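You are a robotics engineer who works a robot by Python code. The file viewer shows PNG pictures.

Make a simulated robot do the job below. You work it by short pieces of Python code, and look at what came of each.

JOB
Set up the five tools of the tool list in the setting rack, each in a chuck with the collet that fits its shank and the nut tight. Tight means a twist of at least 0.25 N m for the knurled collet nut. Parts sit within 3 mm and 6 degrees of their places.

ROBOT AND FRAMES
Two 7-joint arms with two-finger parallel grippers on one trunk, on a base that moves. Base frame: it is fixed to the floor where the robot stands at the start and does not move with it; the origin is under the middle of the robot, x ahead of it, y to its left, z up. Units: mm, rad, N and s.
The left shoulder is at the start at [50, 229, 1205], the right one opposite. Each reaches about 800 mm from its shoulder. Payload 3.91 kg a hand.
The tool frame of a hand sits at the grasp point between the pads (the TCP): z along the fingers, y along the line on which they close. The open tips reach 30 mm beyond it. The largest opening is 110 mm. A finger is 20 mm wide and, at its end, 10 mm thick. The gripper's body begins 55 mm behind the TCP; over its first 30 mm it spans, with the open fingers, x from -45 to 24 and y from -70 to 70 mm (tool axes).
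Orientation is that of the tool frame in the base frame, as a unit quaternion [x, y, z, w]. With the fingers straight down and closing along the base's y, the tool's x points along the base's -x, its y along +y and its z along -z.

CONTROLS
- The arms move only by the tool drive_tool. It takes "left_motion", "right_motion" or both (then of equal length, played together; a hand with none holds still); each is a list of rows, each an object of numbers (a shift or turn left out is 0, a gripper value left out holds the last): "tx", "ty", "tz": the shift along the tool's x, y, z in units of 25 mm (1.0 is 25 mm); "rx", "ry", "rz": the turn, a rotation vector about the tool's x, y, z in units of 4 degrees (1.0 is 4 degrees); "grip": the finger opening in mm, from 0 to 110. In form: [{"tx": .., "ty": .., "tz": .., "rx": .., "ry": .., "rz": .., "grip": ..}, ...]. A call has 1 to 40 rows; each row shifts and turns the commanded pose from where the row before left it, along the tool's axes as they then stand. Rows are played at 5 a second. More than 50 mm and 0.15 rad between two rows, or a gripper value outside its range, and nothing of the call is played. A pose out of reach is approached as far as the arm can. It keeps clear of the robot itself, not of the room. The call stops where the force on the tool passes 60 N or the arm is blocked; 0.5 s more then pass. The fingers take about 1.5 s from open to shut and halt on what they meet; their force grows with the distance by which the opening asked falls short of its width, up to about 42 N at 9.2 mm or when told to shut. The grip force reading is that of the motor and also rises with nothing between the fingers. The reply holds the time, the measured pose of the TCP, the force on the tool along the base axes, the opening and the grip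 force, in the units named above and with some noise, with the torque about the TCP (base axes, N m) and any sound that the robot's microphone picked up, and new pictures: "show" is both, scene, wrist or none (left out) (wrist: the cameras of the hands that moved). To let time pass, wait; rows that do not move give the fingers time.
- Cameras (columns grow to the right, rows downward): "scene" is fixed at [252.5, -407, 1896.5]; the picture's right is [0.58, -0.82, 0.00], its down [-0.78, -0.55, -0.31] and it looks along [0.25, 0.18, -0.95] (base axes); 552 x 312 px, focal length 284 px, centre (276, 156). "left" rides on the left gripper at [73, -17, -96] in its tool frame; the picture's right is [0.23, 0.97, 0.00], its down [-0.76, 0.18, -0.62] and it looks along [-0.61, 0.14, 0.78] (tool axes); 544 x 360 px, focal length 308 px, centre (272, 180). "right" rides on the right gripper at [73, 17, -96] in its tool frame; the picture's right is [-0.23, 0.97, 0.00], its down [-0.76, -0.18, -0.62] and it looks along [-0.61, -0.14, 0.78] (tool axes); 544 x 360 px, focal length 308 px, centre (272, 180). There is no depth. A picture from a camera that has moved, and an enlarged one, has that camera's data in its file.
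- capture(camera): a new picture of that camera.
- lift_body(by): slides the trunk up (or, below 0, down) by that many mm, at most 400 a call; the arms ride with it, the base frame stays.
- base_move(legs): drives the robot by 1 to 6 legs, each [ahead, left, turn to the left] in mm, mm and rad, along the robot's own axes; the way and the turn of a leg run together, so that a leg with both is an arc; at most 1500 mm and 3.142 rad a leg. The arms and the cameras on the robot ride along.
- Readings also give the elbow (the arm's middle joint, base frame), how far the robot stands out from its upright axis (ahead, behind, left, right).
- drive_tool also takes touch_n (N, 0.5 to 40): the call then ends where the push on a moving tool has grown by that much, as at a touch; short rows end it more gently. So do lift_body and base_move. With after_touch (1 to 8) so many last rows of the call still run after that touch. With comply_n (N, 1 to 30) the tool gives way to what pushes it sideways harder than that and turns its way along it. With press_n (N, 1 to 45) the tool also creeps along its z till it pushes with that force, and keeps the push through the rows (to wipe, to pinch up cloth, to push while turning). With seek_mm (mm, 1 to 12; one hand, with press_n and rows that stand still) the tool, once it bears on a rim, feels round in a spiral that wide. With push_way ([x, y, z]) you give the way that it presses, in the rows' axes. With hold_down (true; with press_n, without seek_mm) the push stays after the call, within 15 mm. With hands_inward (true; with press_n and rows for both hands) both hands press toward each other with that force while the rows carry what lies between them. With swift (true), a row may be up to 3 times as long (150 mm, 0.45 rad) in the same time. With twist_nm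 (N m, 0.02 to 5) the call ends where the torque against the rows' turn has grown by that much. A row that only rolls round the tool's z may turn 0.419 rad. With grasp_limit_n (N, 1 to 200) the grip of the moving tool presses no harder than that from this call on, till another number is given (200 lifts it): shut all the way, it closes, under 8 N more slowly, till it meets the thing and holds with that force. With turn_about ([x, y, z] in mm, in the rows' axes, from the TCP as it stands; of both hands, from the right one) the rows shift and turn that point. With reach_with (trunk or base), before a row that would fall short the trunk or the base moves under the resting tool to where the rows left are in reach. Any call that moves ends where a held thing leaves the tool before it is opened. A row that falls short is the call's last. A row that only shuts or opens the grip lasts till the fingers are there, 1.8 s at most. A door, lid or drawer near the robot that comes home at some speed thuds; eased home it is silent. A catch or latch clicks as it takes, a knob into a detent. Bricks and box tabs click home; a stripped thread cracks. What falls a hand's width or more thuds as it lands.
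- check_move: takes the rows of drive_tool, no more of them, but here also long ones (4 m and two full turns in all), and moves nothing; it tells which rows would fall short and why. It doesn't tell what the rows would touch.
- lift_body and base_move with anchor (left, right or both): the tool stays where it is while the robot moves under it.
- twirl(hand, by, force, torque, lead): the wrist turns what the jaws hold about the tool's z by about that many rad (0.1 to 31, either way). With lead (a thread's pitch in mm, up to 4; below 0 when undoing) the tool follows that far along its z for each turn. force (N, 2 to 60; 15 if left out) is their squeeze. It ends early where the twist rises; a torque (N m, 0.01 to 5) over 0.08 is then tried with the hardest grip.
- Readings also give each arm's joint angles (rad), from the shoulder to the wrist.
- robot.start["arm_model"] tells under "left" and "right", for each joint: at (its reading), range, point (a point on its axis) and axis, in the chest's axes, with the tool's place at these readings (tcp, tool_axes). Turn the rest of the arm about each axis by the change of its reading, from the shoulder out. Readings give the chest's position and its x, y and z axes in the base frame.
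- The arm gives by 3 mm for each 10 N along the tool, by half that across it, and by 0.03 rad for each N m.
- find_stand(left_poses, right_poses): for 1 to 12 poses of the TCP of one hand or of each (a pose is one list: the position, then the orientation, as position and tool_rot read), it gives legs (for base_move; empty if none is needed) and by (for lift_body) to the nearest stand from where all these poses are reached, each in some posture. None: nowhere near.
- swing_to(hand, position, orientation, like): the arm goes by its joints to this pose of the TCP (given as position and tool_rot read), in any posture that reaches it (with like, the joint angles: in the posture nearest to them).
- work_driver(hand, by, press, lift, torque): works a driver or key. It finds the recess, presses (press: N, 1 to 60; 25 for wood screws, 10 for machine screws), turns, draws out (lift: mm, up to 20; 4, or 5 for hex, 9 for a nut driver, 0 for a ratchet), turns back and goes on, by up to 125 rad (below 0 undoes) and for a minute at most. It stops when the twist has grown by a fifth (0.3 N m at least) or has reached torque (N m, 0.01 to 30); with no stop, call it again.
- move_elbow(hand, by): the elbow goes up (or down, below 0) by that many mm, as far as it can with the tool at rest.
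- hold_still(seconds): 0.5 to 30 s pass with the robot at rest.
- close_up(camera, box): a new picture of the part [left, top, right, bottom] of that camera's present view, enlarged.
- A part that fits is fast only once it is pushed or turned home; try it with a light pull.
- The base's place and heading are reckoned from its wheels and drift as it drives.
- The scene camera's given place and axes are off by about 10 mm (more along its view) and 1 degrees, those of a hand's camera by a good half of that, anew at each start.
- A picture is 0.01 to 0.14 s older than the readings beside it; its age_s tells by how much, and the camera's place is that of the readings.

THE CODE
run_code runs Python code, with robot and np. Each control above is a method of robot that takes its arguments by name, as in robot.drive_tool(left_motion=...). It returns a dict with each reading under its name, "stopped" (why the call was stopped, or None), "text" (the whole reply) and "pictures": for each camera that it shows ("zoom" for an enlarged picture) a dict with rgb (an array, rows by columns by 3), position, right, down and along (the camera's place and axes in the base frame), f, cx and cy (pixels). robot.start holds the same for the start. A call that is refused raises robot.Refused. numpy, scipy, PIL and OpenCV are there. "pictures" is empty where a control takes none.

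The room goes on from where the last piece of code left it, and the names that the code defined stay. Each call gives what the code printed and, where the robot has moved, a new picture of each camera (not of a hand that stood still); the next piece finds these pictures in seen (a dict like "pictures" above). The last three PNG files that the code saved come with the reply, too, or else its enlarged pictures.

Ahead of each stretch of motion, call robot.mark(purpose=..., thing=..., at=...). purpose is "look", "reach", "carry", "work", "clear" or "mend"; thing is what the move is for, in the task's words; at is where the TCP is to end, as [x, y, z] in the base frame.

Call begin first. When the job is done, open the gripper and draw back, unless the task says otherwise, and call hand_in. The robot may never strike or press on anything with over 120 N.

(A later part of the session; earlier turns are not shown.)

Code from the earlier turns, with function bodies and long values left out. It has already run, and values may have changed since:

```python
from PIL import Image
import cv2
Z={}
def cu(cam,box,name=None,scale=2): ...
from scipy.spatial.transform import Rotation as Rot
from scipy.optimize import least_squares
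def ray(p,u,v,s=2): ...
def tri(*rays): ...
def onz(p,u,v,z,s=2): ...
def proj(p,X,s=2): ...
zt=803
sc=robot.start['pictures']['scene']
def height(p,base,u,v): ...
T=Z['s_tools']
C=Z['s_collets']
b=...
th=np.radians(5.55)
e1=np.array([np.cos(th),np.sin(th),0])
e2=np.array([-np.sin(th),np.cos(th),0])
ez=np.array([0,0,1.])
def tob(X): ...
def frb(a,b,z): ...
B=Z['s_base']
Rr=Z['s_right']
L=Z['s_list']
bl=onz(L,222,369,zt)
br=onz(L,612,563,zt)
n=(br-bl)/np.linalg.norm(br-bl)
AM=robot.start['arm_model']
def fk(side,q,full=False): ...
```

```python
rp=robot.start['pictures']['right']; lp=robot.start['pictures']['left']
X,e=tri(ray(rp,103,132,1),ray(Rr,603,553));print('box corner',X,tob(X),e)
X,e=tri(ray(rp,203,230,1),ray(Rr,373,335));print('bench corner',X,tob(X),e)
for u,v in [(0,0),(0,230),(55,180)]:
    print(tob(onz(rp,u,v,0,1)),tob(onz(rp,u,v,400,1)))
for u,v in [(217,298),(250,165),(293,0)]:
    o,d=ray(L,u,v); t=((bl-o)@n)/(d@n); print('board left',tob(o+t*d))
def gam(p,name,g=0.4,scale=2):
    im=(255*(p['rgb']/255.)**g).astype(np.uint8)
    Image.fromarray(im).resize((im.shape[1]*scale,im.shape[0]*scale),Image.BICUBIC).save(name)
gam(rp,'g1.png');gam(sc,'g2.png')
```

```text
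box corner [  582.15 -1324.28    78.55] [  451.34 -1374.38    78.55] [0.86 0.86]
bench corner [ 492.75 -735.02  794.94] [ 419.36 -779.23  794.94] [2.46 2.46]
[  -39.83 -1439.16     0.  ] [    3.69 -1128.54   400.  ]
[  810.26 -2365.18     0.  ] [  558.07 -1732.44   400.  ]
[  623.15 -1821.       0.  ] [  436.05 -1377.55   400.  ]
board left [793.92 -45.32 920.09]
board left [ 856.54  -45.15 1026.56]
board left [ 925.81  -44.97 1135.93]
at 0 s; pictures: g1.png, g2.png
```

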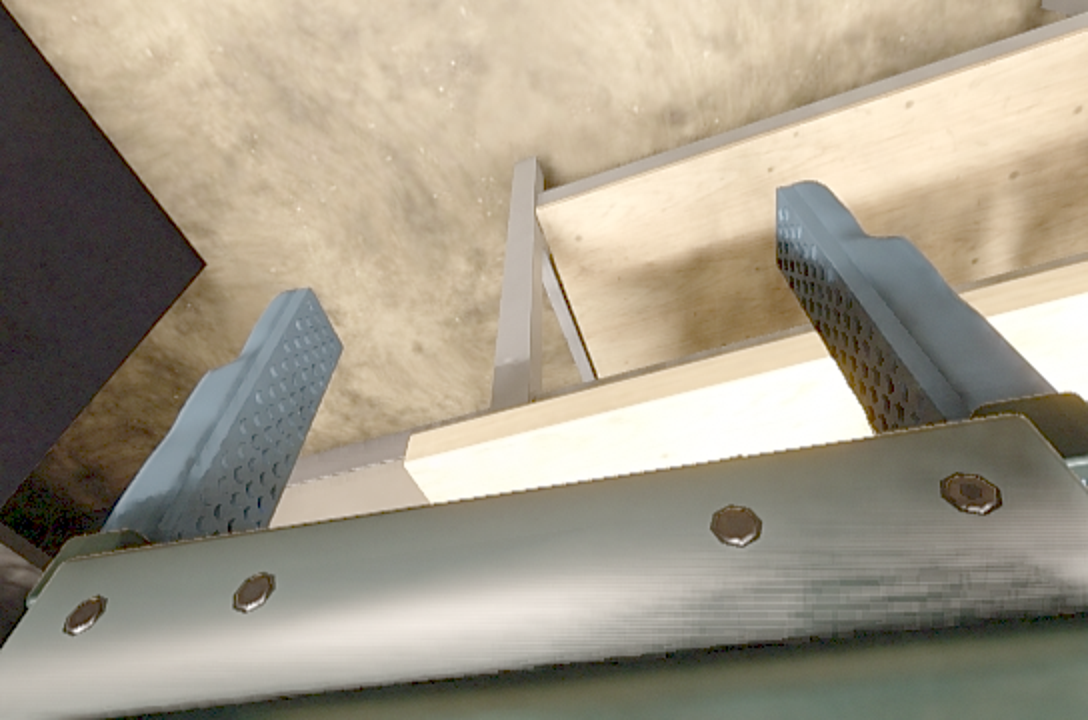

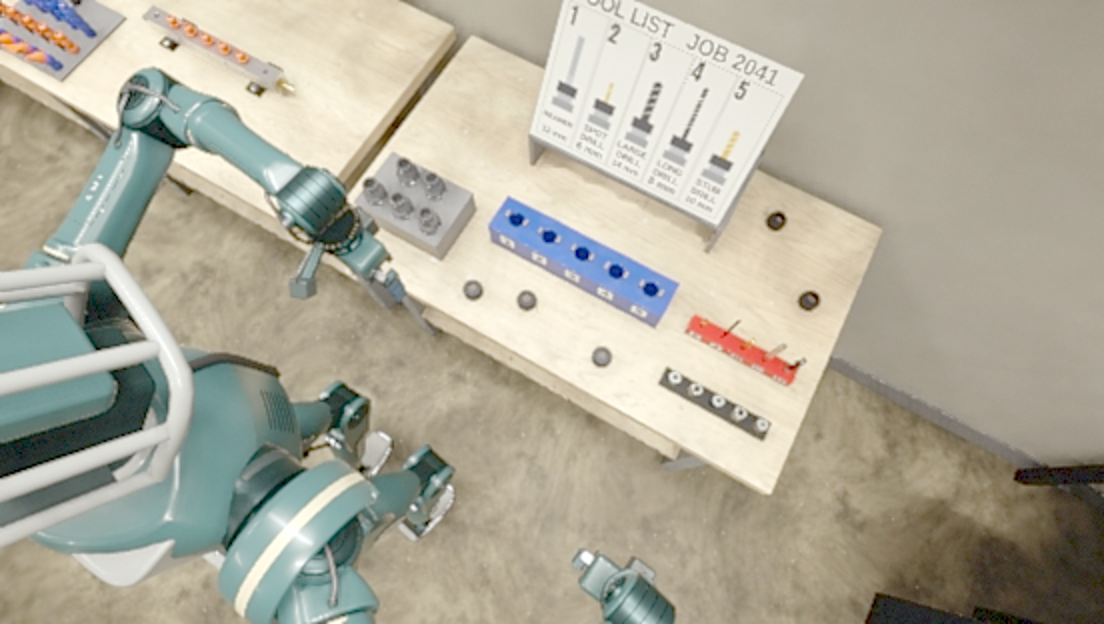

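```python
def store(cam,box,name):
    Z[name]=robot.close_up(camera=cam,box=box)['pictures']['zoom']
for i,box in enumerate([[240,92,332,144],[265,112,357,164],[165,72,257,124],[215,125,307,177],[260,150,352,202],[320,175,412,227],[330,145,422,197],[360,100,452,160]]):
    store('scene',box,'st%d'%i)
Z['s0']=sc;Z['l0']=lp;Z['r0']=rp
store('left',[180,190,250,235],'l0_h1');store('left',[125,185,195,230],'l0_h2')
def Rdown(yaw,tilt=0,tdir=0):
    # fingers down, camera towards the robot at yaw 0 (bench frame); tilt leans the fingertips towards bench direction tdir
    R0=np.array([[-1,0,0],[0,1,0],[0,0,-1.]])
    Rz=Rot.from_rotvec([0,0,th+yaw]).as_matrix()
    ax=np.array([np.sin(th+tdir),-np.cos(th+tdir),0])
    return Rot.from_rotvec(ax*tilt).as_matrix()@Rz@R0
def ik(side,P,M,q0,chest,yaw,w=0.02):
    Rc=Rot.from_rotvec([0,0,yaw]).as_matrix()
    Pc=Rc.T@(P-chest);Mc=Rc.T@M
    rg=np.array(AM[side]['range'])
    def f(q):
        p,m=fk(side,q)
        return np.r_[(p-Pc),200*Rot.from_matrix(m@Mc.T).as_rotvec(),w*(q-q0)]
    s=least_squares(f,np.clip(q0,rg[:,0]+.03,rg[:,1]-.03),bounds=(rg[:,0]+.02,rg[:,1]-.02))
    return s.x,np.linalg.norm(s.fun[:6])
ch=frb(240,-310,1205)
ql=np.array(robot.start['left_joint angles']);qr=np.array(robot.start['right_joint angles'])
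D=np.radians
for nm,side,pos,M in [('chC','left',(543,170,930),Rdown(0)),('chC90','left',(543,170,930),Rdown(D(-90))),('h1','left',(633,-108,940),Rdown(0)),('h5','left',(633,-406,940),Rdown(0)),('h5-90','left',(633,-406,940),Rdown(D(-90))),('h5up','left',(633,-406,1060),Rdown(0)),('n1','left',(479,-93,835),Rdown(0)),
   ('col','right',(513,-524,850),Rdown(0)),('col90','right',(513,-700,850),Rdown(D(90))),('tool','right',(631,-700,900),Rdown(0)),('h1','right',(633,-108,950),Rdown(0)),('h1-90','right',(633,-108,950),Rdown(D(90))),('h1up','right',(633,-108,1080),Rdown(D(90))),('h5','right',(633,-406,950),Rdown(D(90))),('n3','right',(486,-385,835),Rdown(0)),
   ('n5','right',(796,-693,835),Rdown(0)),('n5t','right',(796,-693,835),Rdown(0,D(15))),('n4t25','right',(929,-567,835),Rdown(0,D(25))),('n4t35','right',(929,-567,835),Rdown(0,D(35))),('n4t45','right',(929,-567,835),Rdown(0,D(45)))]:
    q,e=ik(side,frb(*pos),M,ql if side=='left' else qr,ch,th)
    P,M_,pts,_=fk(side,q,True)
    print(nm,side,q,'err %.1f'%e,'elbow',pts[3]+[240,-310,1205])
```

```text
chC left [ 1.43  1.73 -1.73  1.99 -1.67  1.29 -2.87] err 0.0 elbow [ 260.83  228.22 1205.92]
chC90 left [ 1.82  1.3  -2.55  2.32 -2.46  1.38 -2.98] err 169.7 elbow [ 385.62  214.41 1212.47]
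h1 left [ 1.44  0.92 -1.67  2.05 -1.74  1.43 -2.  ] err 0.0 elbow [ 491.76  153.35 1175.98]
h5 left [ 1.46 -0.03 -1.69  1.47 -1.67  1.45 -1.62] err 0.0 elbow [ 597.06 -110.04 1168.42]
h5-90 left [ 1.66 -0.06 -1.91  1.59 -1.57  1.22 -2.98] err 26.9 elbow [ 597.57 -118.21 1227.  ]
h5up left [ 1.65 -0.02 -1.52  1.49 -1.49  1.63 -1.62] err 0.0 elbow [ 598.24 -107.96 1232.04]
n1 left [ 1.17  1.08 -1.97  2.39 -2.28  1.24 -1.67] err 0.0 elbow [ 436.93  183.55 1135.04]
col right [ 0.73  1.07 -1.34  2.33  0.93 -1.47  1.25] err 0.0 elbow [ 404.53 -801.04 1083.52]
col90 right [ 0.79  1.58 -1.43  2.17  1.18 -1.05 -0.88] err 0.0 elbow [ 303.48 -849.28 1195.66]
tool right [ 1.    1.33 -1.29  1.87  1.36 -1.35  0.55] err 0.0 elbow [ 371.56 -835.31 1159.26]
h1 right [ 1.38 -0.38 -1.57  1.03  1.39 -1.53  1.41] err 3.0 elbow [ 565.43 -405.02 1152.76]
h1-90 right [ 1.38 -0.38 -1.57  1.03  1.39 -1.53 -0.16] err 3.0 elbow [ 565.43 -405.02 1152.76]
h1up right [ 1.76 -0.38 -1.57  1.03  1.76 -1.59 -0.16] err 3.0 elbow [ 565.42 -405.02 1257.28]
h5 right [ 1.29  0.59 -1.47  1.96  1.34 -1.61 -0.22] err 0.0 elbow [ 549.25 -694.72 1133.72]
n3 right [ 0.67  0.55 -1.42  2.22  0.76 -1.73  1.54] err 0.0 elbow [ 463.75 -682.97  991.4 ]
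n5 right [ 1.15  0.75 -1.41  0.97  1.39 -1.29  0.22] err 0.0 elbow [ 510.98 -735.98 1110.63]
n5t right [ 1.04  0.91 -1.34  1.26  1.22 -1.05  0.38] err 0.0 elbow [ 470.   -771.89 1105.48]
n4t25 right [ 1.2   0.35 -1.45  0.62  1.22 -0.86  0.35] err 0.0 elbow [ 568.27 -626.45 1097.96]
n4t35 right [ 1.1   0.46 -1.36  0.85  0.93 -0.75  0.57] err 0.0 elbow [ 547.62 -658.62 1079.05]
n4t45 right [ 0.96  0.5  -1.19  0.98  0.59 -0.65  0.73] err 0.0 elbow [ 524.63 -671.58 1050.36]
at 0 s; pictures: 024_zoom.png, 025_zoom.png, 026_zoom.png
```

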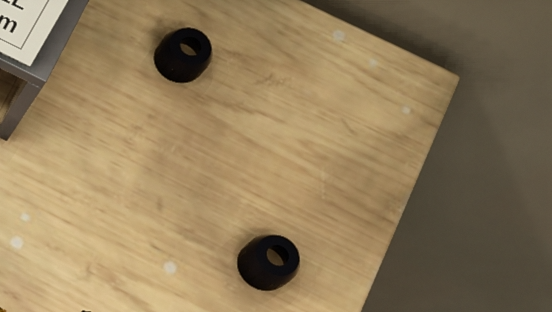

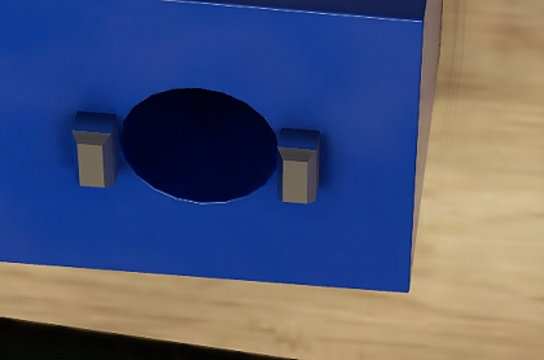

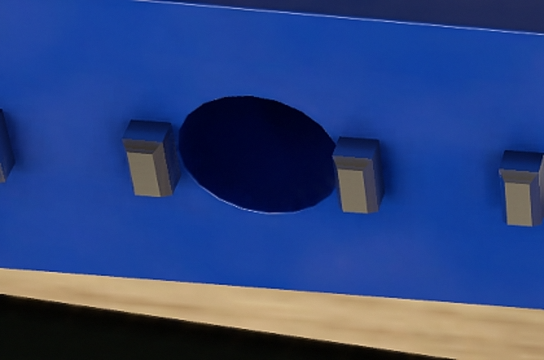

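```python
x0,y0,h0=robot.start['robot x, y, heading']
tg=frb(225,-265,0); dth=th-h0
d=Rot.from_rotvec([0,0,-(h0+dth/2)]).as_matrix()@(tg-[x0,y0,0])
print(tg,d,dth)
robot.mark(purpose='reach',thing='chucks and setting rack',at=list(frb(225+354,-265-2,1146)))
r=robot.base_move(legs=[[float(d[0]),float(d[1]),float(dth)]])
print(r['text'])
S=r
```

```text
[ 249.57 -242.      0.  ] [ 240.11 -249.94    0.  ] 0.09986577348568529
clock: 6.7
left_position: [549.5, -158.5, 1144.9]
left_tool_rot: [-0.039, 0.999, 0.0, 0.0]
left_force: [0.1, 0.5, -0.2]
left_ft_torque: [0.01, -0.01, 0.01]
left_finger_gap: 109.9
left_gripper_force: 0.1
left_joint angles: [1.775, 0.255, -1.36, 1.829, -1.309, 1.768, -1.52]
left_elbow: [521.8, 133.0, 1270.2]
right_position: [450.3, -714.3, 1054.2]
right_tool_rot: [-0.041, 0.999, 0.0, 0.0]
right_force: [0.9, 0.1, 0.1]
right_ft_torque: [-0.03, 0.01, 0.01]
right_finger_gap: 110.0
right_gripper_force: 0.0
right_joint angles: [1.04, 2.159, -1.178, 2.004, 1.806, -1.398, -0.12]
right_elbow: [156.8, -684.6, 1290.9]
trunk travel left (down, up): [-425.0, 78.0]
robot x, y, heading: [198.3, -182.6, 0.08]
stands out: [412.0, 295.0, 344.0, 622.0]
chest position: [196.9, -181.9, 1205.7]
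chest axes: [[0.9968, 0.0798, 0.0], [-0.0798, 0.9968, 0.0], [0.0, 0.0, 1.0]]
stops so far: 1
stopped in leg 1: the robot was blocked (the scanner: something stands in the base's way); the commanded pose is now the measured one
at 7 s; pictures: scene, right, left
```

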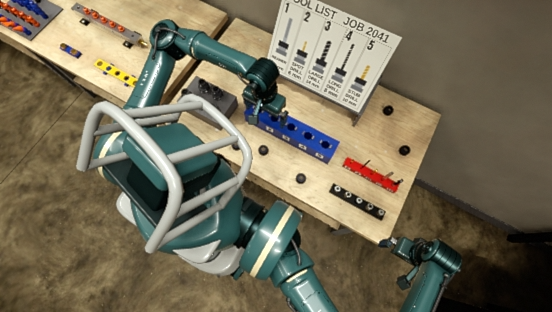

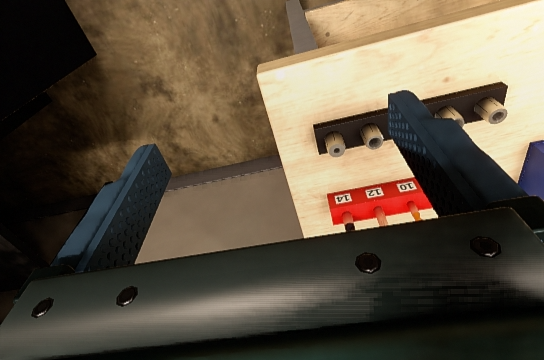

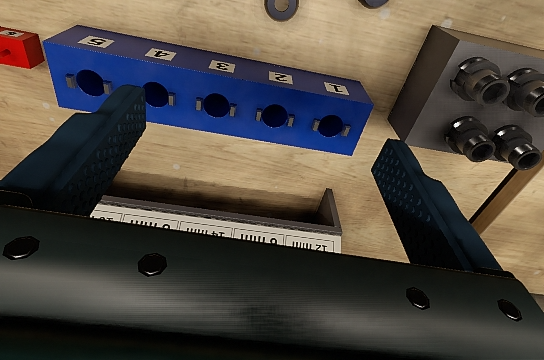

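```python
Z['l1']=seen['left'];Z['r1']=seen['right']
S1=S
store('left',[180,60,390,165],'l1_rack');store('left',[400,30,544,180],'l1_ch');store('left',[30,20,180,125],'l1_rack5')
store('right',[305,95,405,165],'r1_col');store('right',[315,170,435,240],'r1_tools');store('right',[430,75,544,200],'r1_col0')
for b in (-201,-260):
  ch=frb(178,b,1205)
  for nm,side,pos,M in [('chC','left',(543,170,930),Rdown(0)),('h5','left',(633,-406,940),Rdown(0)),('h5up','left',(633,-406,1030),Rdown(0)),('h1','right',(633,-108,950),Rdown(0)),('h1up','right',(633,-108,1080),Rdown(D(45))),('n5t','right',(796,-693,835),Rdown(0,D(25))),('n4t45','right',(929,-567,835),Rdown(0,D(45)))]:
    q,e=ik(side,frb(*pos),M,ql if side=='left' else qr,ch,th)
    print(b,nm,side,q,'err %.1f'%e)
```

```text
-201 chC left [ 1.42  1.4  -1.7   2.03 -1.72  1.34 -2.49] err 0.0
-201 h5 left [ 1.38 -0.38 -1.57  0.84 -1.75  1.44 -1.91] err 19.7
-201 h5up left [ 1.61 -0.38 -1.57  0.86 -1.54  1.52 -1.9 ] err 17.7
-201 h1 right [ 1.35 -0.06 -1.48  1.23  1.33 -1.59  1.28] err 0.0
-201 h1up right [ 1.63 -0.07 -1.44  1.23  1.59 -1.71  0.52] err 0.0
-201 n5t right [ 1.09  0.79 -1.32  0.68  1.51 -0.82 -0.17] err 0.0
-201 n4t45 right [ 1.13  0.27 -0.96  0.13  1.31 -0.42 -0.37] err 16.2
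-260 chC left [ 1.43  1.49 -1.7   1.92 -1.68  1.32 -2.7 ] err 0.0
-260 h5 left [ 1.46 -0.26 -1.68  0.98 -1.62  1.44 -1.89] err 0.0
-260 h5up left [ 1.61 -0.25 -1.58  1.02 -1.53  1.58 -1.88] err 0.0
-260 h1 right [ 1.37 -0.28 -1.51  0.96  1.35 -1.56  1.23] err 0.0
-260 h1up right [ 1.65 -0.28 -1.44  0.96  1.57 -1.7   0.46] err 0.0
-260 n5t right [ 1.08  0.81 -1.34  0.92  1.33 -0.83  0.12] err 0.0
-260 n4t45 right [ 1.15  0.18 -1.15  0.13  1.3  -0.41 -0.15] err 6.8
at 7 s; pictures: 032_zoom.png, 033_zoom.png, 034_zoom.png
```

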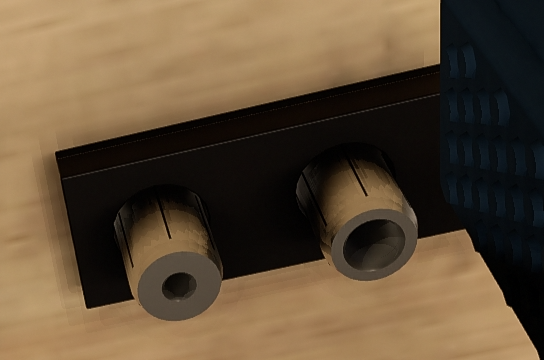

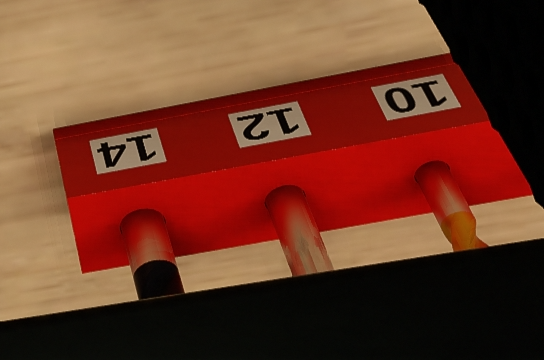

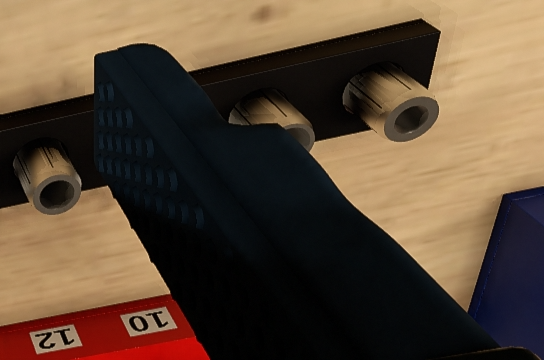

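```python
x0,y0,h0=S['robot x, y, heading']
tg=frb(174,-260,0); dth=th-h0
d=Rot.from_rotvec([0,0,-(h0+dth/2)]).as_matrix()@(tg-[x0,y0,0])
print(tg,d,dth)
robot.mark(purpose='reach',thing='chucks and setting rack',at=list(frb(174+354,-262,1146)))
r=robot.base_move(legs=[[float(d[0]),float(d[1]),float(dth)]])
print(r['text'])
S=r
```

```text
[ 198.33 -241.95    0.  ] [ -5.21 -59.12   0.  ] 0.016865773485685284
clock: 8.2
left_position: [549.2, -213.7, 1144.7]
left_tool_rot: [-0.048, 0.999, 0.0, 0.0]
left_force: [0.3, -1.4, 0.0]
left_ft_torque: [-0.02, 0.01, 0.03]
left_finger_gap: 109.9
left_gripper_force: 0.1
left_joint angles: [1.775, 0.255, -1.36, 1.829, -1.309, 1.768, -1.52]
left_elbow: [516.2, 80.2, 1268.6]
right_position: [461.1, -769.7, 1053.1]
right_tool_rot: [-0.048, 0.999, -0.001, -0.001]
right_force: [-0.6, 0.7, 0.0]
right_ft_torque: [0.02, 0.01, 0.01]
right_finger_gap: 110.0
right_gripper_force: 0.0
right_joint angles: [1.04, 2.159, -1.178, 2.004, 1.806, -1.398, -0.12]
right_elbow: [164.2, -744.3, 1291.0]
trunk travel left (down, up): [-425.0, 78.0]
robot x, y, heading: [197.4, -240.9, 0.099]
stands out: [412.0, 295.0, 343.0, 622.0]
chest position: [197.5, -241.5, 1205.5]
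chest axes: [[0.9953, 0.0965, 0.0001], [-0.0965, 0.9953, 0.0004], [0.0, -0.0004, 1.0]]
stops so far: 1
at 8 s; pictures: scene, right, left
```

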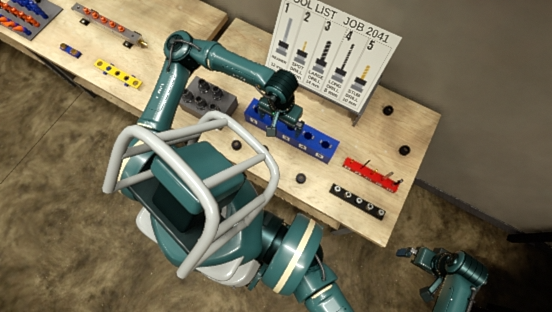

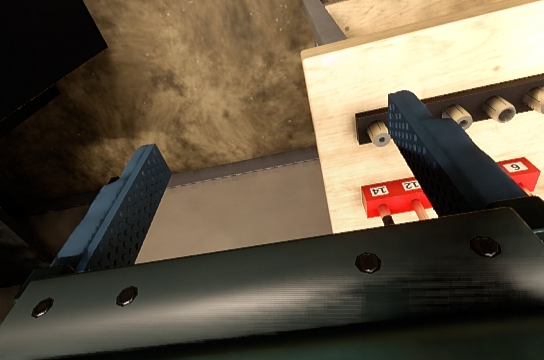

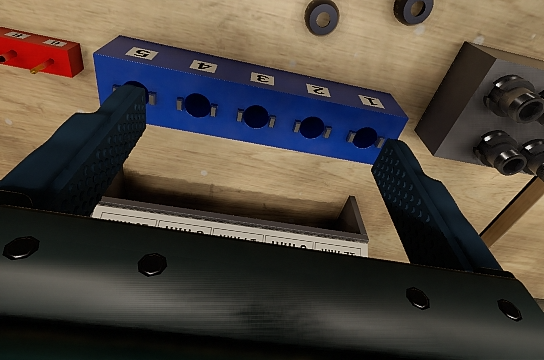

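```python
Z['l2']=seen['left'];Z['r2']=seen['right'];S2=S
print(S['left_position'],S['left_tool_rot'])
for i in range(5):
    r=robot.capture(camera='left');p=r['pictures']['left']
    print(list(r.keys()) if i==0 else '',p['position'],np.array(p['along'])*1000,p['age_s'])
print(r['text'])
p=cu('left',[85,25,250,135],'l2_a');p=cu('left',[235,50,420,172],'l2_b');p=cu('left',[405,30,544,185],'l2_c')
```

```text
[549.2, -213.7, 1144.7] [-0.048, 0.999, 0.0, 0.0]
['stopped', 'text', 'taken', 'pictures'] [ 478.6 -239.2 1239.9] [ 590.2  200.  -782. ] 0.085
 [ 478.6 -239.2 1239.9] [ 590.2  200.  -782. ] 0.085
 [ 478.6 -239.2 1239.9] [ 590.2  200.  -782. ] 0.085
 [ 478.6 -239.2 1239.9] [ 590.2  200.  -782. ] 0.085
 [ 478.6 -239.2 1239.9] [ 590.2  200.  -782. ] 0.085
taken
at 8 s; pictures: l2_a.png, l2_b.png, l2_c.png
```

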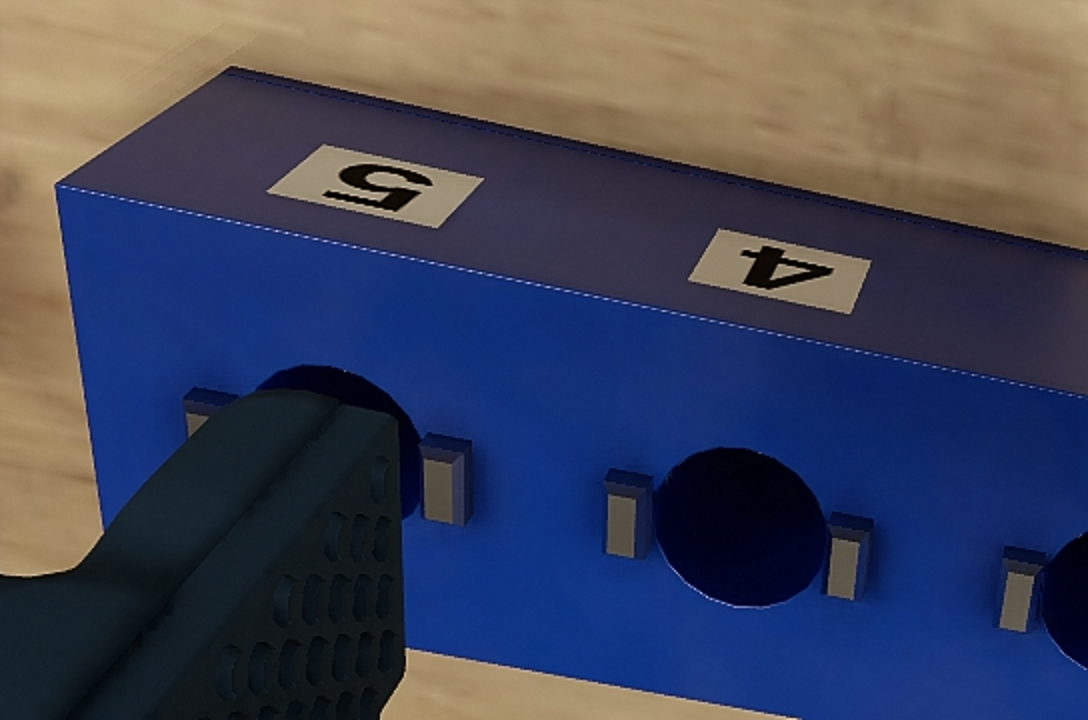

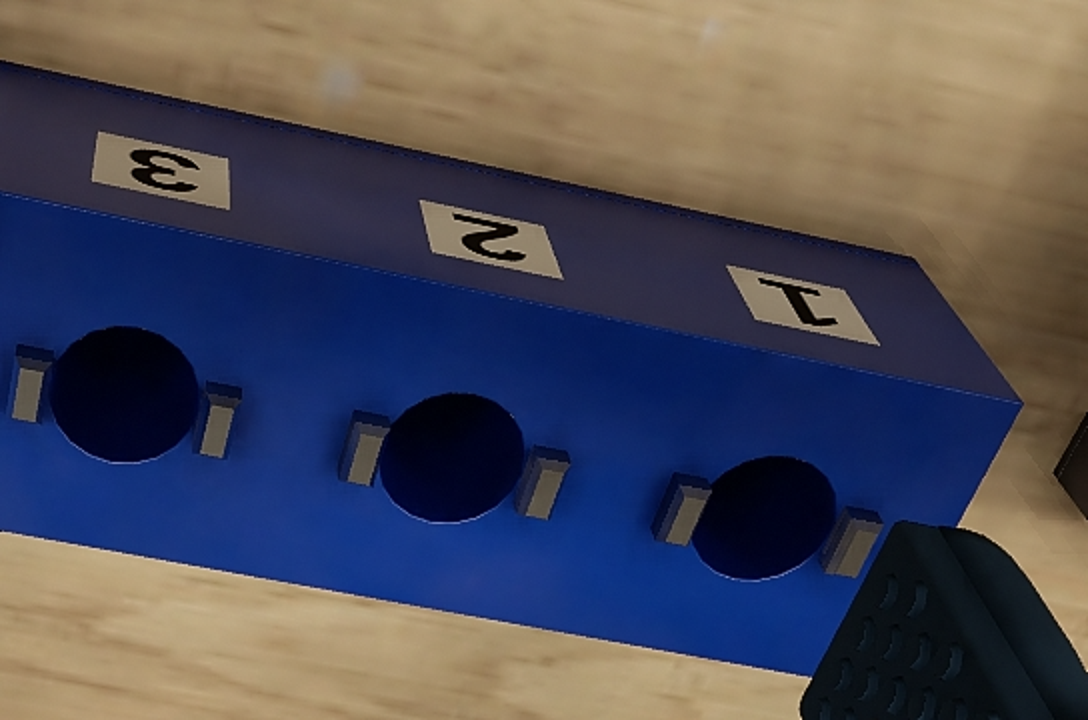

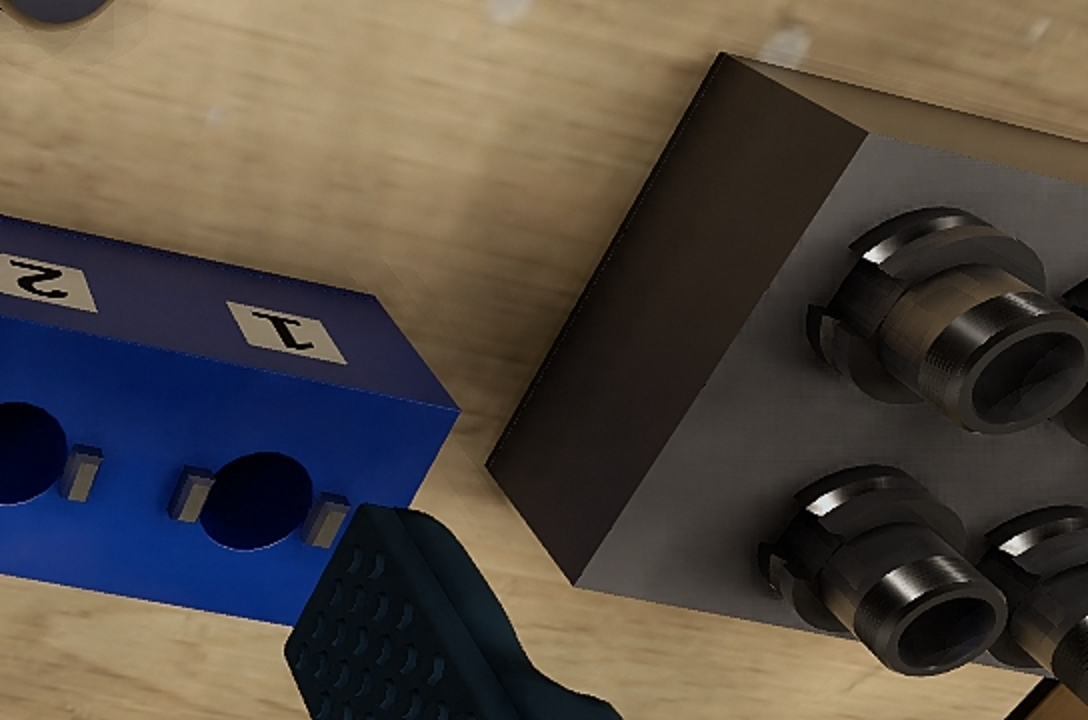

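```python
from scipy.spatial.transform import Slerp
# nominal camera mounts in the tool frame
def camR(p): 
    M=np.array([p['right'],p['down'],p['along']]).T
    U,_,Vt=np.linalg.svd(M);return U@Vt
def mountR(sg):
    al=np.array([-0.6068,0.1417*sg,0.7821]);al/=np.linalg.norm(al)
    rt=np.array([0.1417*sg,0.6068,0]);rt/=np.linalg.norm(rt)
    return np.array([rt,np.cross(al,rt),al]).T
MR={'left':mountR(1),'right':mountR(-1)}
Mt={'left':np.array([73,-17,-95.7]),'right':np.array([73,17,-95.7])}
def tcp_of(p,side):
    R=camR(p)@MR[side].T
    return np.array(p['position'])-R@Mt[side],R
for s,k,SS in (('left','l0',robot.start),('right','r0',robot.start),('left','l1',S1),('right','r1',S1),('left','l2',S2),('right','r2',S2)):
    P,R=tcp_of(Z[k],s);print(P-np.array(SS[s+'_position']),1000*Rot.from_matrix(R@Rot.from_quat(SS[s+'_tool_rot']).as_matrix().T).as_rotvec())
def pose(side):
    return tcp_of(robot.capture(camera=side)['pictures'][side],side)
def smooth_path(pts,rad=40,n=12):
    pts=[np.array(p,float) for p in pts];out=[pts[0]]
    for i in range(1,len(pts)-1):
        a,b,c=pts[i-1],pts[i],pts[i+1]
        la,lc=np.linalg.norm(b-a),np.linalg.norm(c-b)
        r_=rad[i-1] if hasattr(rad,'__len__') else rad
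        ra=min(r_,la*(0.95 if i==1 else .5));rc=min(r_,lc*(0.95 if i==len(pts)-2 else .5))
        p0=b+(a-b)/max(la,1e-9)*ra;p2=b+(c-b)/max(lc,1e-9)*rc
        for t in np.linspace(0,1,n): out.append((1-t)**2*p0+2*t*(1-t)*b+t*t*p2)
    out.append(pts[-1]);return np.array(out)
def plan(P0,R0,way,R1=None,v=40,rad=40,rspan=(0,1),w=0.13,nmin=2):
    path=smooth_path([P0]+list(way),rad)
    s=np.r_[0,np.cumsum(np.linalg.norm(np.diff(path,axis=0),axis=1))];Ltot=s[-1]
    R1=R0 if R1 is None else R1
    rv=Rot.from_matrix(R1@R0.T).as_rotvec()
    for n in range(nmin,200):
        k=np.arange(n)+.5
        ramp=max(1,min(2.5,n/2))
        sp=np.minimum(1,np.minimum(k,n-k)/ramp);u=np.cumsum(sp)/sp.sum()
        f=np.clip((u-rspan[0])/(rspan[1]-rspan[0]),0,1)
        if np.max(np.diff(np.r_[0,u]))*Ltot<=v and np.max(np.diff(np.r_[0,f]))*np.linalg.norm(rv)<=w: break
    Ps=[np.array([np.interp(x*Ltot,s,path[:,j]) for j in range(3)]) for x in u]
    Rs=[Rot.from_rotvec(rv*x).as_matrix()@R0 for x in f]
    return Ps,Rs,u
def torows(P0,R0,Ps,Rs,grips=None):
    rows=[];P,R=P0,R0
    for i,(p,r) in enumerate(zip(Ps,Rs)):
        t=R.T@(p-P)/25;rv=np.degrees(Rot.from_matrix(R.T@r).as_rotvec())/4
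        row=dict(tx=float(t[0]),ty=float(t[1]),tz=float(t[2]),rx=float(rv[0]),ry=float(rv[1]),rz=float(rv[2]))
        if grips is not None and grips[i] is not None: row['grip']=float(grips[i])
        rows.append(row);P,R=p,r
    return rows
def brief(r,side):
    P,R=pose(side)
    zz=R[:,2];yaw=np.degrees(np.arctan2(R[1,1],R[0,1])-np.pi/2-th)
    print('t=%.1f'%r['clock'],side,'abz',tob(P),'yaw %.1f'%((yaw+180)%360-180),'zaxis',np.degrees(tob(zz))[:2],'F',tob(np.array(r[side+'_force'])),'T',r[side+'_ft_torque'],'gap',r[side+'_finger_gap'],'gf',r[side+'_gripper_force'],'q',r[side+'_joint angles'],'elb',tob(np.array(r[side+'_elbow'])))
    extra=[l for l in r['text'].split('\n') if not any(l.startswith(k) for k in ('clock','left_','right_','trunk travel','robot x','stands out','chest','stops so far'))]
    if extra or r['stopped']: print('   >>',r['stopped'],'|',' / '.join(extra))
def go(side,way,R1=None,grip=None,gat=0,v=40,rad=40,rspan=(0,1),tail=0,check=False,start=None,nmin=2,**kw):
    global S
    P0,R0=pose(side) if start is None else start
    Ps,Rs,u=plan(P0,R0,[frb(*w) for w in way],R1,v,rad,rspan,nmin=nmin)
    grips=[grip if (grip is not None and x>=gat) else None for x in u]
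    rows=torows(P0,R0,Ps,Rs,grips)+[{}]*tail
    if check:
        print(len(rows),robot.check_move(**{side+'_motion':rows})['text']);return
    S=robot.drive_tool(**{side+'_motion':rows},**kw)
    brief(S,side);return S
robot.mark(purpose='reach',thing='chuck for place 5',at=list(frb(543,39,1050)))
go('left',[(543,39,1050)],Rdown(0),grip=56)
Z['l3']=robot.capture(camera='left')['pictures']['left']
```

```text
[-0.29  0.77 -1.15] [-0.22  0.67  3.23]
[-1.46  0.43  1.01] [ 0.11 -0.17 -0.37]
[-0.7  -1.24 -0.39] [ 0.13 -1.54  0.09]
[ 1.82 -0.84  0.09] [0.4  1.44 1.1 ]
[ 0.42 -1.48 -0.49] [ 0.12 -0.1   1.19]
[-0.03 -1.68  0.56] [ 1.22 -2.61  0.39]
t=10.9 left abz [ 543.41   39.86 1048.91] yaw -0.0 zaxis [ 0.1  -0.08] F [ 0.7  -0.07  0.  ] T [-0.02, 0.04, -0.03] gap 56.3 gf 0.0 q [1.567, 1.258, -1.442, 2.136, -1.506, 1.676, -2.26] elb [ 336.93  259.03 1206.1 ]
   >> None | left joints allow a turn about the tool's z of: [0.698, -5.236]
at 11 s; pictures: scene, left
```

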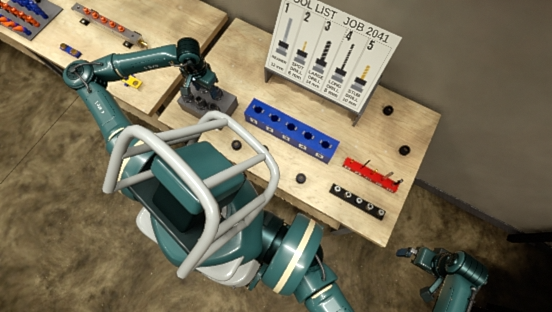

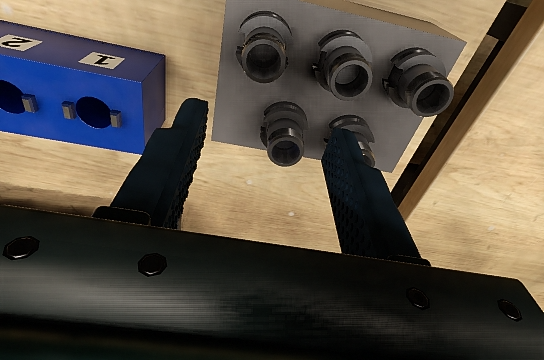

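```python
p=cu('left',[0,20,210,160],'l3_a');p=cu('left',[200,0,380,120],'l3_b');p=cu('left',[205,10,480,190],'l3_c')
```

```text
at 11 s; pictures: l3_a.png, l3_b.png, l3_c.png
```

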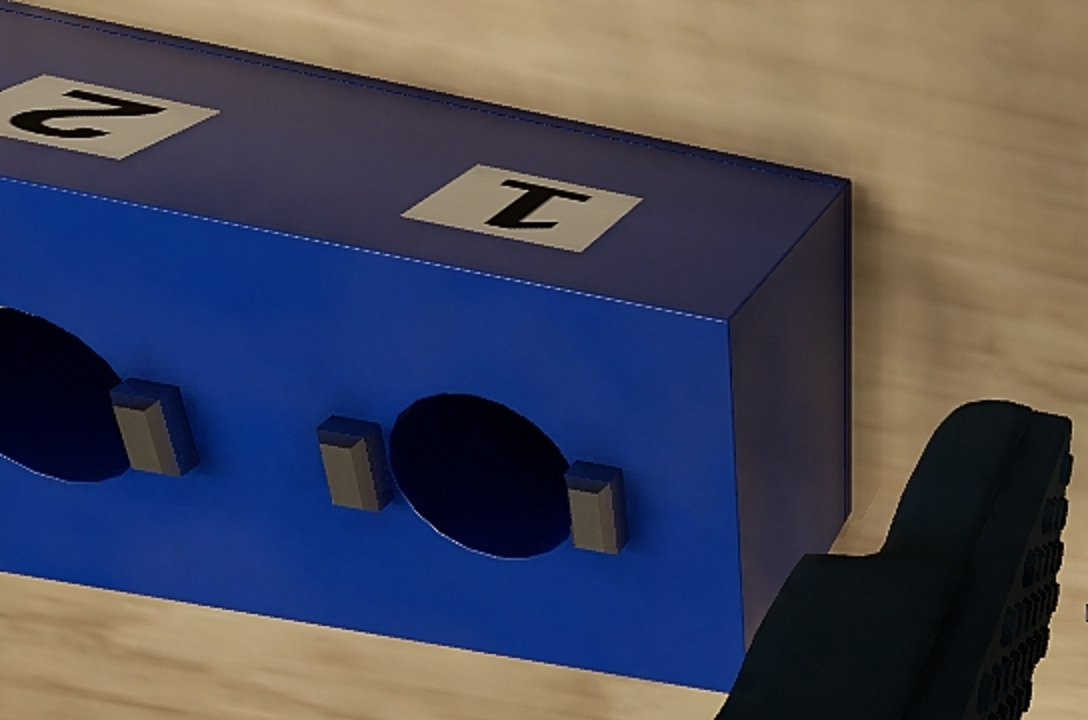

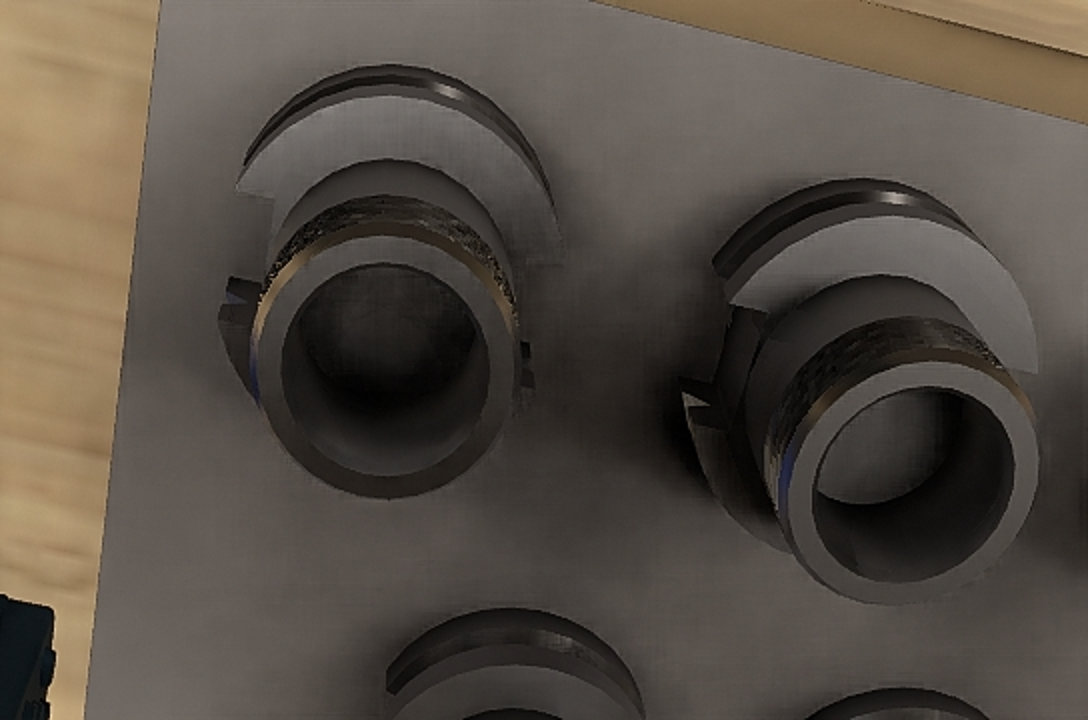

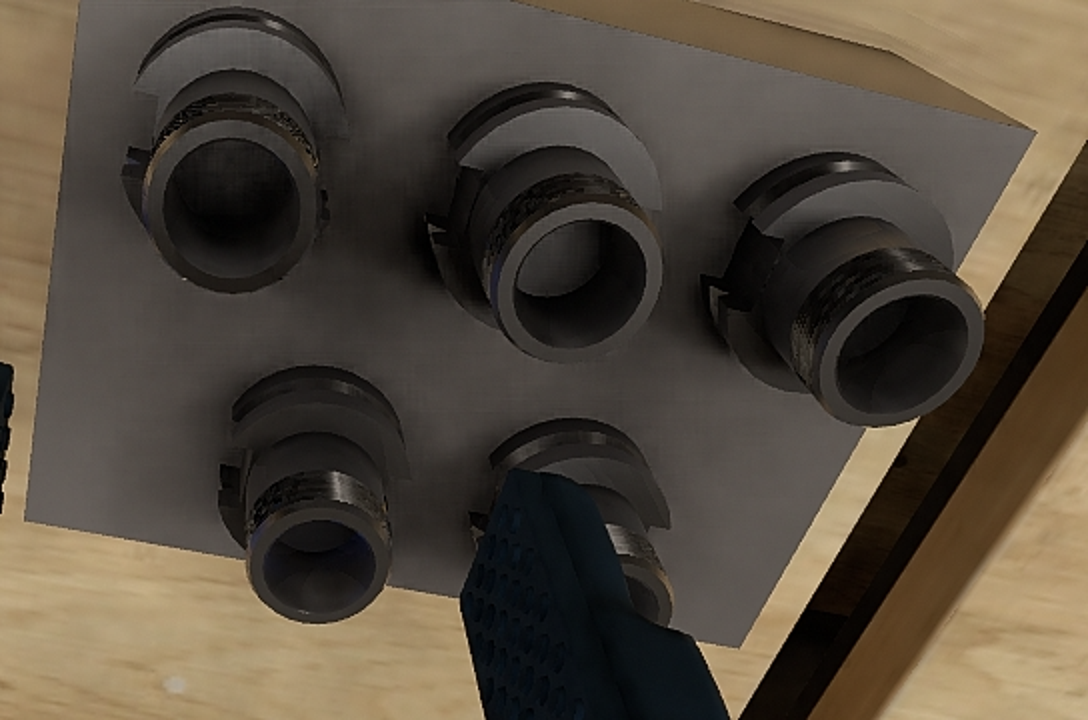

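```python
META={}  # picture name -> (camera, stand)
def meta(n):
    if n in META: return META[n]
    if n.startswith('s'): return ('scene',2)
    cam='left' if n[0]=='l' else 'right'
    k=n.split('_')[0][1:]
    return (cam,0 if k in ('','0') else 1 if k=='1' else 2)
OBS=[]
def add(n,d,ref=True,w=1):
    g=cv2.cvtColor(Z[n]['rgb'],cv2.COLOR_RGB2GRAY).astype(np.float32)
    for k,(u,v) in d.items():
        if ref and k[0]=='L':
            c=np.array([[[u/2-.5,v/2-.5]]],np.float32)
            cv2.cornerSubPix(g,c,(3,3),(-1,-1),(3,30,.01))
            u2,v2=(c[0,0]+.5)*2
            if np.hypot(u2-u,v2-v)<3: u,v=(u+u2)/2,(v+v2)/2
        OBS.append((n,k,float(u),float(v),w))
add('l_rack',dict(RTfl=(982,375),RTbl=(970,610),RBfl=(1010,172),L1TL=(862,320),L1TR=(730,309),L1BL=(876,241),L1BR=(751,230),L2TL=(532,292),L2TR=(398,280),L2BL=(563,212),L2BR=(435,202),H1=(787,483),H2=(464,457)))
add('s_rack',dict(RTfl=(153,171),RTbl=(237,45),RTbr=(943,409),RTfr=(866,541),RBfl=(167,237),RBfr=(839,594),H1=(272,146),H2=(406,214),H3=(542,286),H4=(681,358),H5=(822,432)))
add('l2_a',dict(RTfr=(56,185),RBfr=(232,66),L5TR=(268,193),L5TL=(440,228),L5BR=(323,144),L5BL=(485,178),L4TR=(689,280),L4TL=(852,314),L4BR=(718,228),L4BL=(871,260),H4=(740,528)))
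add('l2_b',dict(RTfl=(1022,403),RBfl=(914,257),L3TR=(91,182),L3TL=(230,210),L3BR=(98,131),L3BL=(229,158),L2TR=(430,253),L2TL=(564,280),L2BR=(419,200),L2BL=(545,225),L1TR=(752,321),L1TL=(880,346),L1BR=(726,265),L1BL=(847,289),H3=(124,395),H2=(452,458),H1=(764,519)))
add('l2_c',dict(BBfr=(722,52),BTfr=(869,133),BBbr=(486,466),BTbr=(576,586),CA=(1027,378),CD=(946,627)))
add('l3_a',dict(RTfl=(729,321),RBfl=(851,179),RBbl=(851,513),L1TR=(401,215),L1TL=(582,252),L1BR=(478,164),L1BL=(643,198),L2TL=(120,159),L2BL=(220,111),L2BR=(45,74),H1=(483,476)))
add('l3_c',dict(BTbr=(25,521),BTbl=(740,648),BTfl=(1037,131),BBfl=(892,51),CC=(903,357),CD=(319,566)))
add('l3_b',dict(CA=(385,369),CB=(913,485)))
add('l_chucks',dict(BTfr=(262,170),BBfr=(254,30),BTbr=(199,559),BTbl=(835,609),BTfl=(1018,243),BBfl=(921,98),CA=(393,415),CB=(654,440),CD=(464,625),CE=(696,644)))
add('s_chucks',dict(BTfr=(657,538),BBfr=(690,611),BTbr=(845,267),BBbr=(865,355),BTbl=(438,55),BTfl=(243,314),CA=(605,367),CB=(463,292),CC=(326,217),CD=(634,189),CE=(494,117)))
PAR=dict(ra=633,rb=-257,ryaw=0,zt=800,rh=78,rw=40,rl=193,pitch=75,lw=15,lz0=25,lz1=50,ba=578,bb=105,byaw=0,bh=70,bw=70,bl=108,zc=917,
  CAa=543,CAb=39,CBa=543,CBb=105,CCa=543,CCb=170,CDa=613,CDb=72,CEa=613,CEb=138)
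PRI={}
for c in ('left','right','scene'):
    for i in range(3):
        PAR[c+'t%d'%i]=0;PRI[c+'t%d'%i]=(10 if c=='scene' else 4); PAR[c+'r%d'%i]=0;PRI[c+'r%d'%i]=(12 if c=='scene' else 7)
for s in (0,1):
    for i,sg in enumerate((8,8,10)): PAR['o%d%d'%(s,i)]=0;PRI['o%d%d'%(s,i)]=sg
def loc(a,b,yaw,da,db,z):
    c,s=np.cos(yaw/1000),np.sin(yaw/1000)
    return frb(a+c*da-s*db,b+s*da+c*db,z)
def point(k,P):
    if k+'_a' in P: return frb(P[k+'_a'],P[k+'_b'],P[k+'_z'] if k+'_z' in P else P[ZOF[k]])
    rk=lambda da,db,z: loc(P['ra'],P['rb'],P['ryaw'],da,db,P['zt']+z)
    if k[0]=='R': return rk(P['rw']*(-1 if k[2]=='f' else 1),P['rl']*(1 if k[3]=='l' else -1),P['rh']*(k[1]=='T'))
    if k[0]=='H': return rk(0,(3-int(k[1]))*P['pitch'],P['rh'])
    if k[0]=='L': return rk(-P['rw']-.3,(3-int(k[1]))*P['pitch']+P['lw']*(1 if k[3]=='L' else -1),P['lz1'] if k[2]=='T' else P['lz0'])
    if k[0]=='B': return loc(P['ba'],P['bb'],P['byaw'],P['bw']*(-1 if k[2]=='f' else 1),P['bl']*(1 if k[3]=='l' else -1),P['zt']+P['bh']*(k[1]=='T'))
    if k[0]=='C': return frb(P[k+'a'],P[k+'b'],P['zc'])
ZOF={}
def fix(p,cam,stand=2,P=None):
    P=PAR if P is None else P
    R=camR(p);X=np.array(p['position'],float)
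    t=np.array([P[cam+'t%d'%i] for i in range(3)]);rv=np.array([P[cam+'r%d'%i] for i in range(3)])/1000
    if cam=='scene': X=X+t
    else: X=X+R@MR[cam].T@t
    R=R@Rot.from_rotvec(rv).as_matrix()
    if stand<2:
        Ro=Rot.from_rotvec([0,0,P['o%d2'%stand]/1000]).as_matrix();c0=np.array([200,-240,0])
        X=c0+Ro@(X-c0)+[P['o%d0'%stand],P['o%d1'%stand],0];R=Ro@R
    q=dict(p);q.update(position=X,right=R[:,0],down=R[:,1],along=R[:,2]);return q
def F(n): return fix(Z[n],*meta(n))
EXTRA=[]
def bundle(verbose=True):
    keys=list(PAR)
    names=sorted(set(o[0] for o in OBS))
    def res(x):
        P=dict(zip(keys,x));cams={n:fix(Z[n],*meta(n),P=P) for n in names};out=[]
        for n,k,u,v,w in OBS:
            e=proj(cams[n],point(k,P))-[u,v]
            out+=list(e*w/(2.5 if k[0] in 'CH' else 1.5))
        out+=[P[k]/s for k,s in PRI.items()]
        for f in EXTRA: out+=list(f(P))
        return np.array(out)
    s=least_squares(res,np.array([PAR[k] for k in keys],float),loss='soft_l1',f_scale=1.5)
    cov=np.linalg.pinv(s.jac.T@s.jac);PAR.update(zip(keys,s.x))
    r_=res(s.x)
    print('rms',np.sqrt(np.mean(r_[:2*len(OBS)]**2)))
    if verbose: print(', '.join('%s %.2f±%.2f'%(k,x,np.sqrt(c)) for k,x,c in zip(keys,s.x,np.diag(cov))))
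    for i,o in enumerate(OBS):
        if np.hypot(*r_[2*i:2*i+2])>2.5: print('  bad',o[:2],r_[2*i:2*i+2])
bundle()
```

```text
rms 0.6060383352909697
ra 638.75±3.87, rb -261.50±3.77, ryaw 10.40±0.58, zt 795.58±4.08, rh 79.44±0.39, rw 39.85±0.18, rl 195.39±0.13, pitch 75.25±0.04, lw 15.10±0.06, lz0 34.38±0.37, lz1 64.46±0.36, ba 574.83±3.86, bb 99.17±3.77, byaw 11.44±1.10, bh 75.48±0.36, bw 69.90±0.14, bl 100.01±0.13, zc 922.83±4.11, CAa 540.25±3.85, CAb 33.56±3.77, CBa 539.69±3.86, CBb 98.94±3.77, CCa 539.48±3.87, CCb 164.61±3.80, CDa 610.09±3.89, CDb 67.37±3.79, CEa 610.07±3.94, CEb 132.66±3.83, leftt0 -0.80±3.83, leftr0 -0.64±1.15, leftt1 0.29±3.76, leftr1 -0.74±0.92, leftt2 1.61±4.06, leftr2 7.90±0.66, rightt0 -0.00±4.00, rightr0 -0.00±7.00, rightt1 -0.00±4.00, rightr1 0.00±7.00, rightt2 0.00±4.00, rightr2 0.00±7.00, scenet0 -5.07±5.48, scener0 -0.17±3.80, scenet1 -1.69±4.99, scener1 7.24±3.69, scenet2 12.74±4.60, scener2 -9.31±1.13, o00 2.67±0.53, o01 -0.03±0.57, o02 -0.95±1.05, o10 0.00±8.00, o11 0.00±8.00, o12 0.00±10.00
  bad ('s_rack', 'RTfr') [1.98 3.29]
at 11 s; pictures: none, as the robot has not moved
```

```python
def cug(cam,box,name,g=0.5):
    Z[name]=robot.close_up(camera=cam,box=box)['pictures']['zoom'];gam(Z[name],name+'.png',g);return Z[name]
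cug('left',[140,85,260,175],'l3_f1');cug('left',[280,115,400,200],'l3_f2')
gam(Z['l2_a'],'g1.png',.5)
for n,gap,sg in (('l3_f1',56.3,-1),('l3_f2',56.3,1),('l2_a',110,-1),('l2_c',110,1)):
    p=F(n);P,R=tcp_of(Z[n],'left')
    print(n,[proj(p,P+R@np.array([x,sg*gap/2,30])) for x in (10,-10)])
```

```text
l3_f1 [array([649.78, 170.93]), array([614.25, 478.66])]
l3_f2 [array([512.25, 138.82]), array([393.97, 430.96])]
l2_a [array([424.35, 447.41]), array([430.46, 713.25])]
l2_c [array([373.54, 521.93]), array([290.87, 674.33])]
at 11 s; pictures: l3_f1.png, l3_f2.png, g1.png
```

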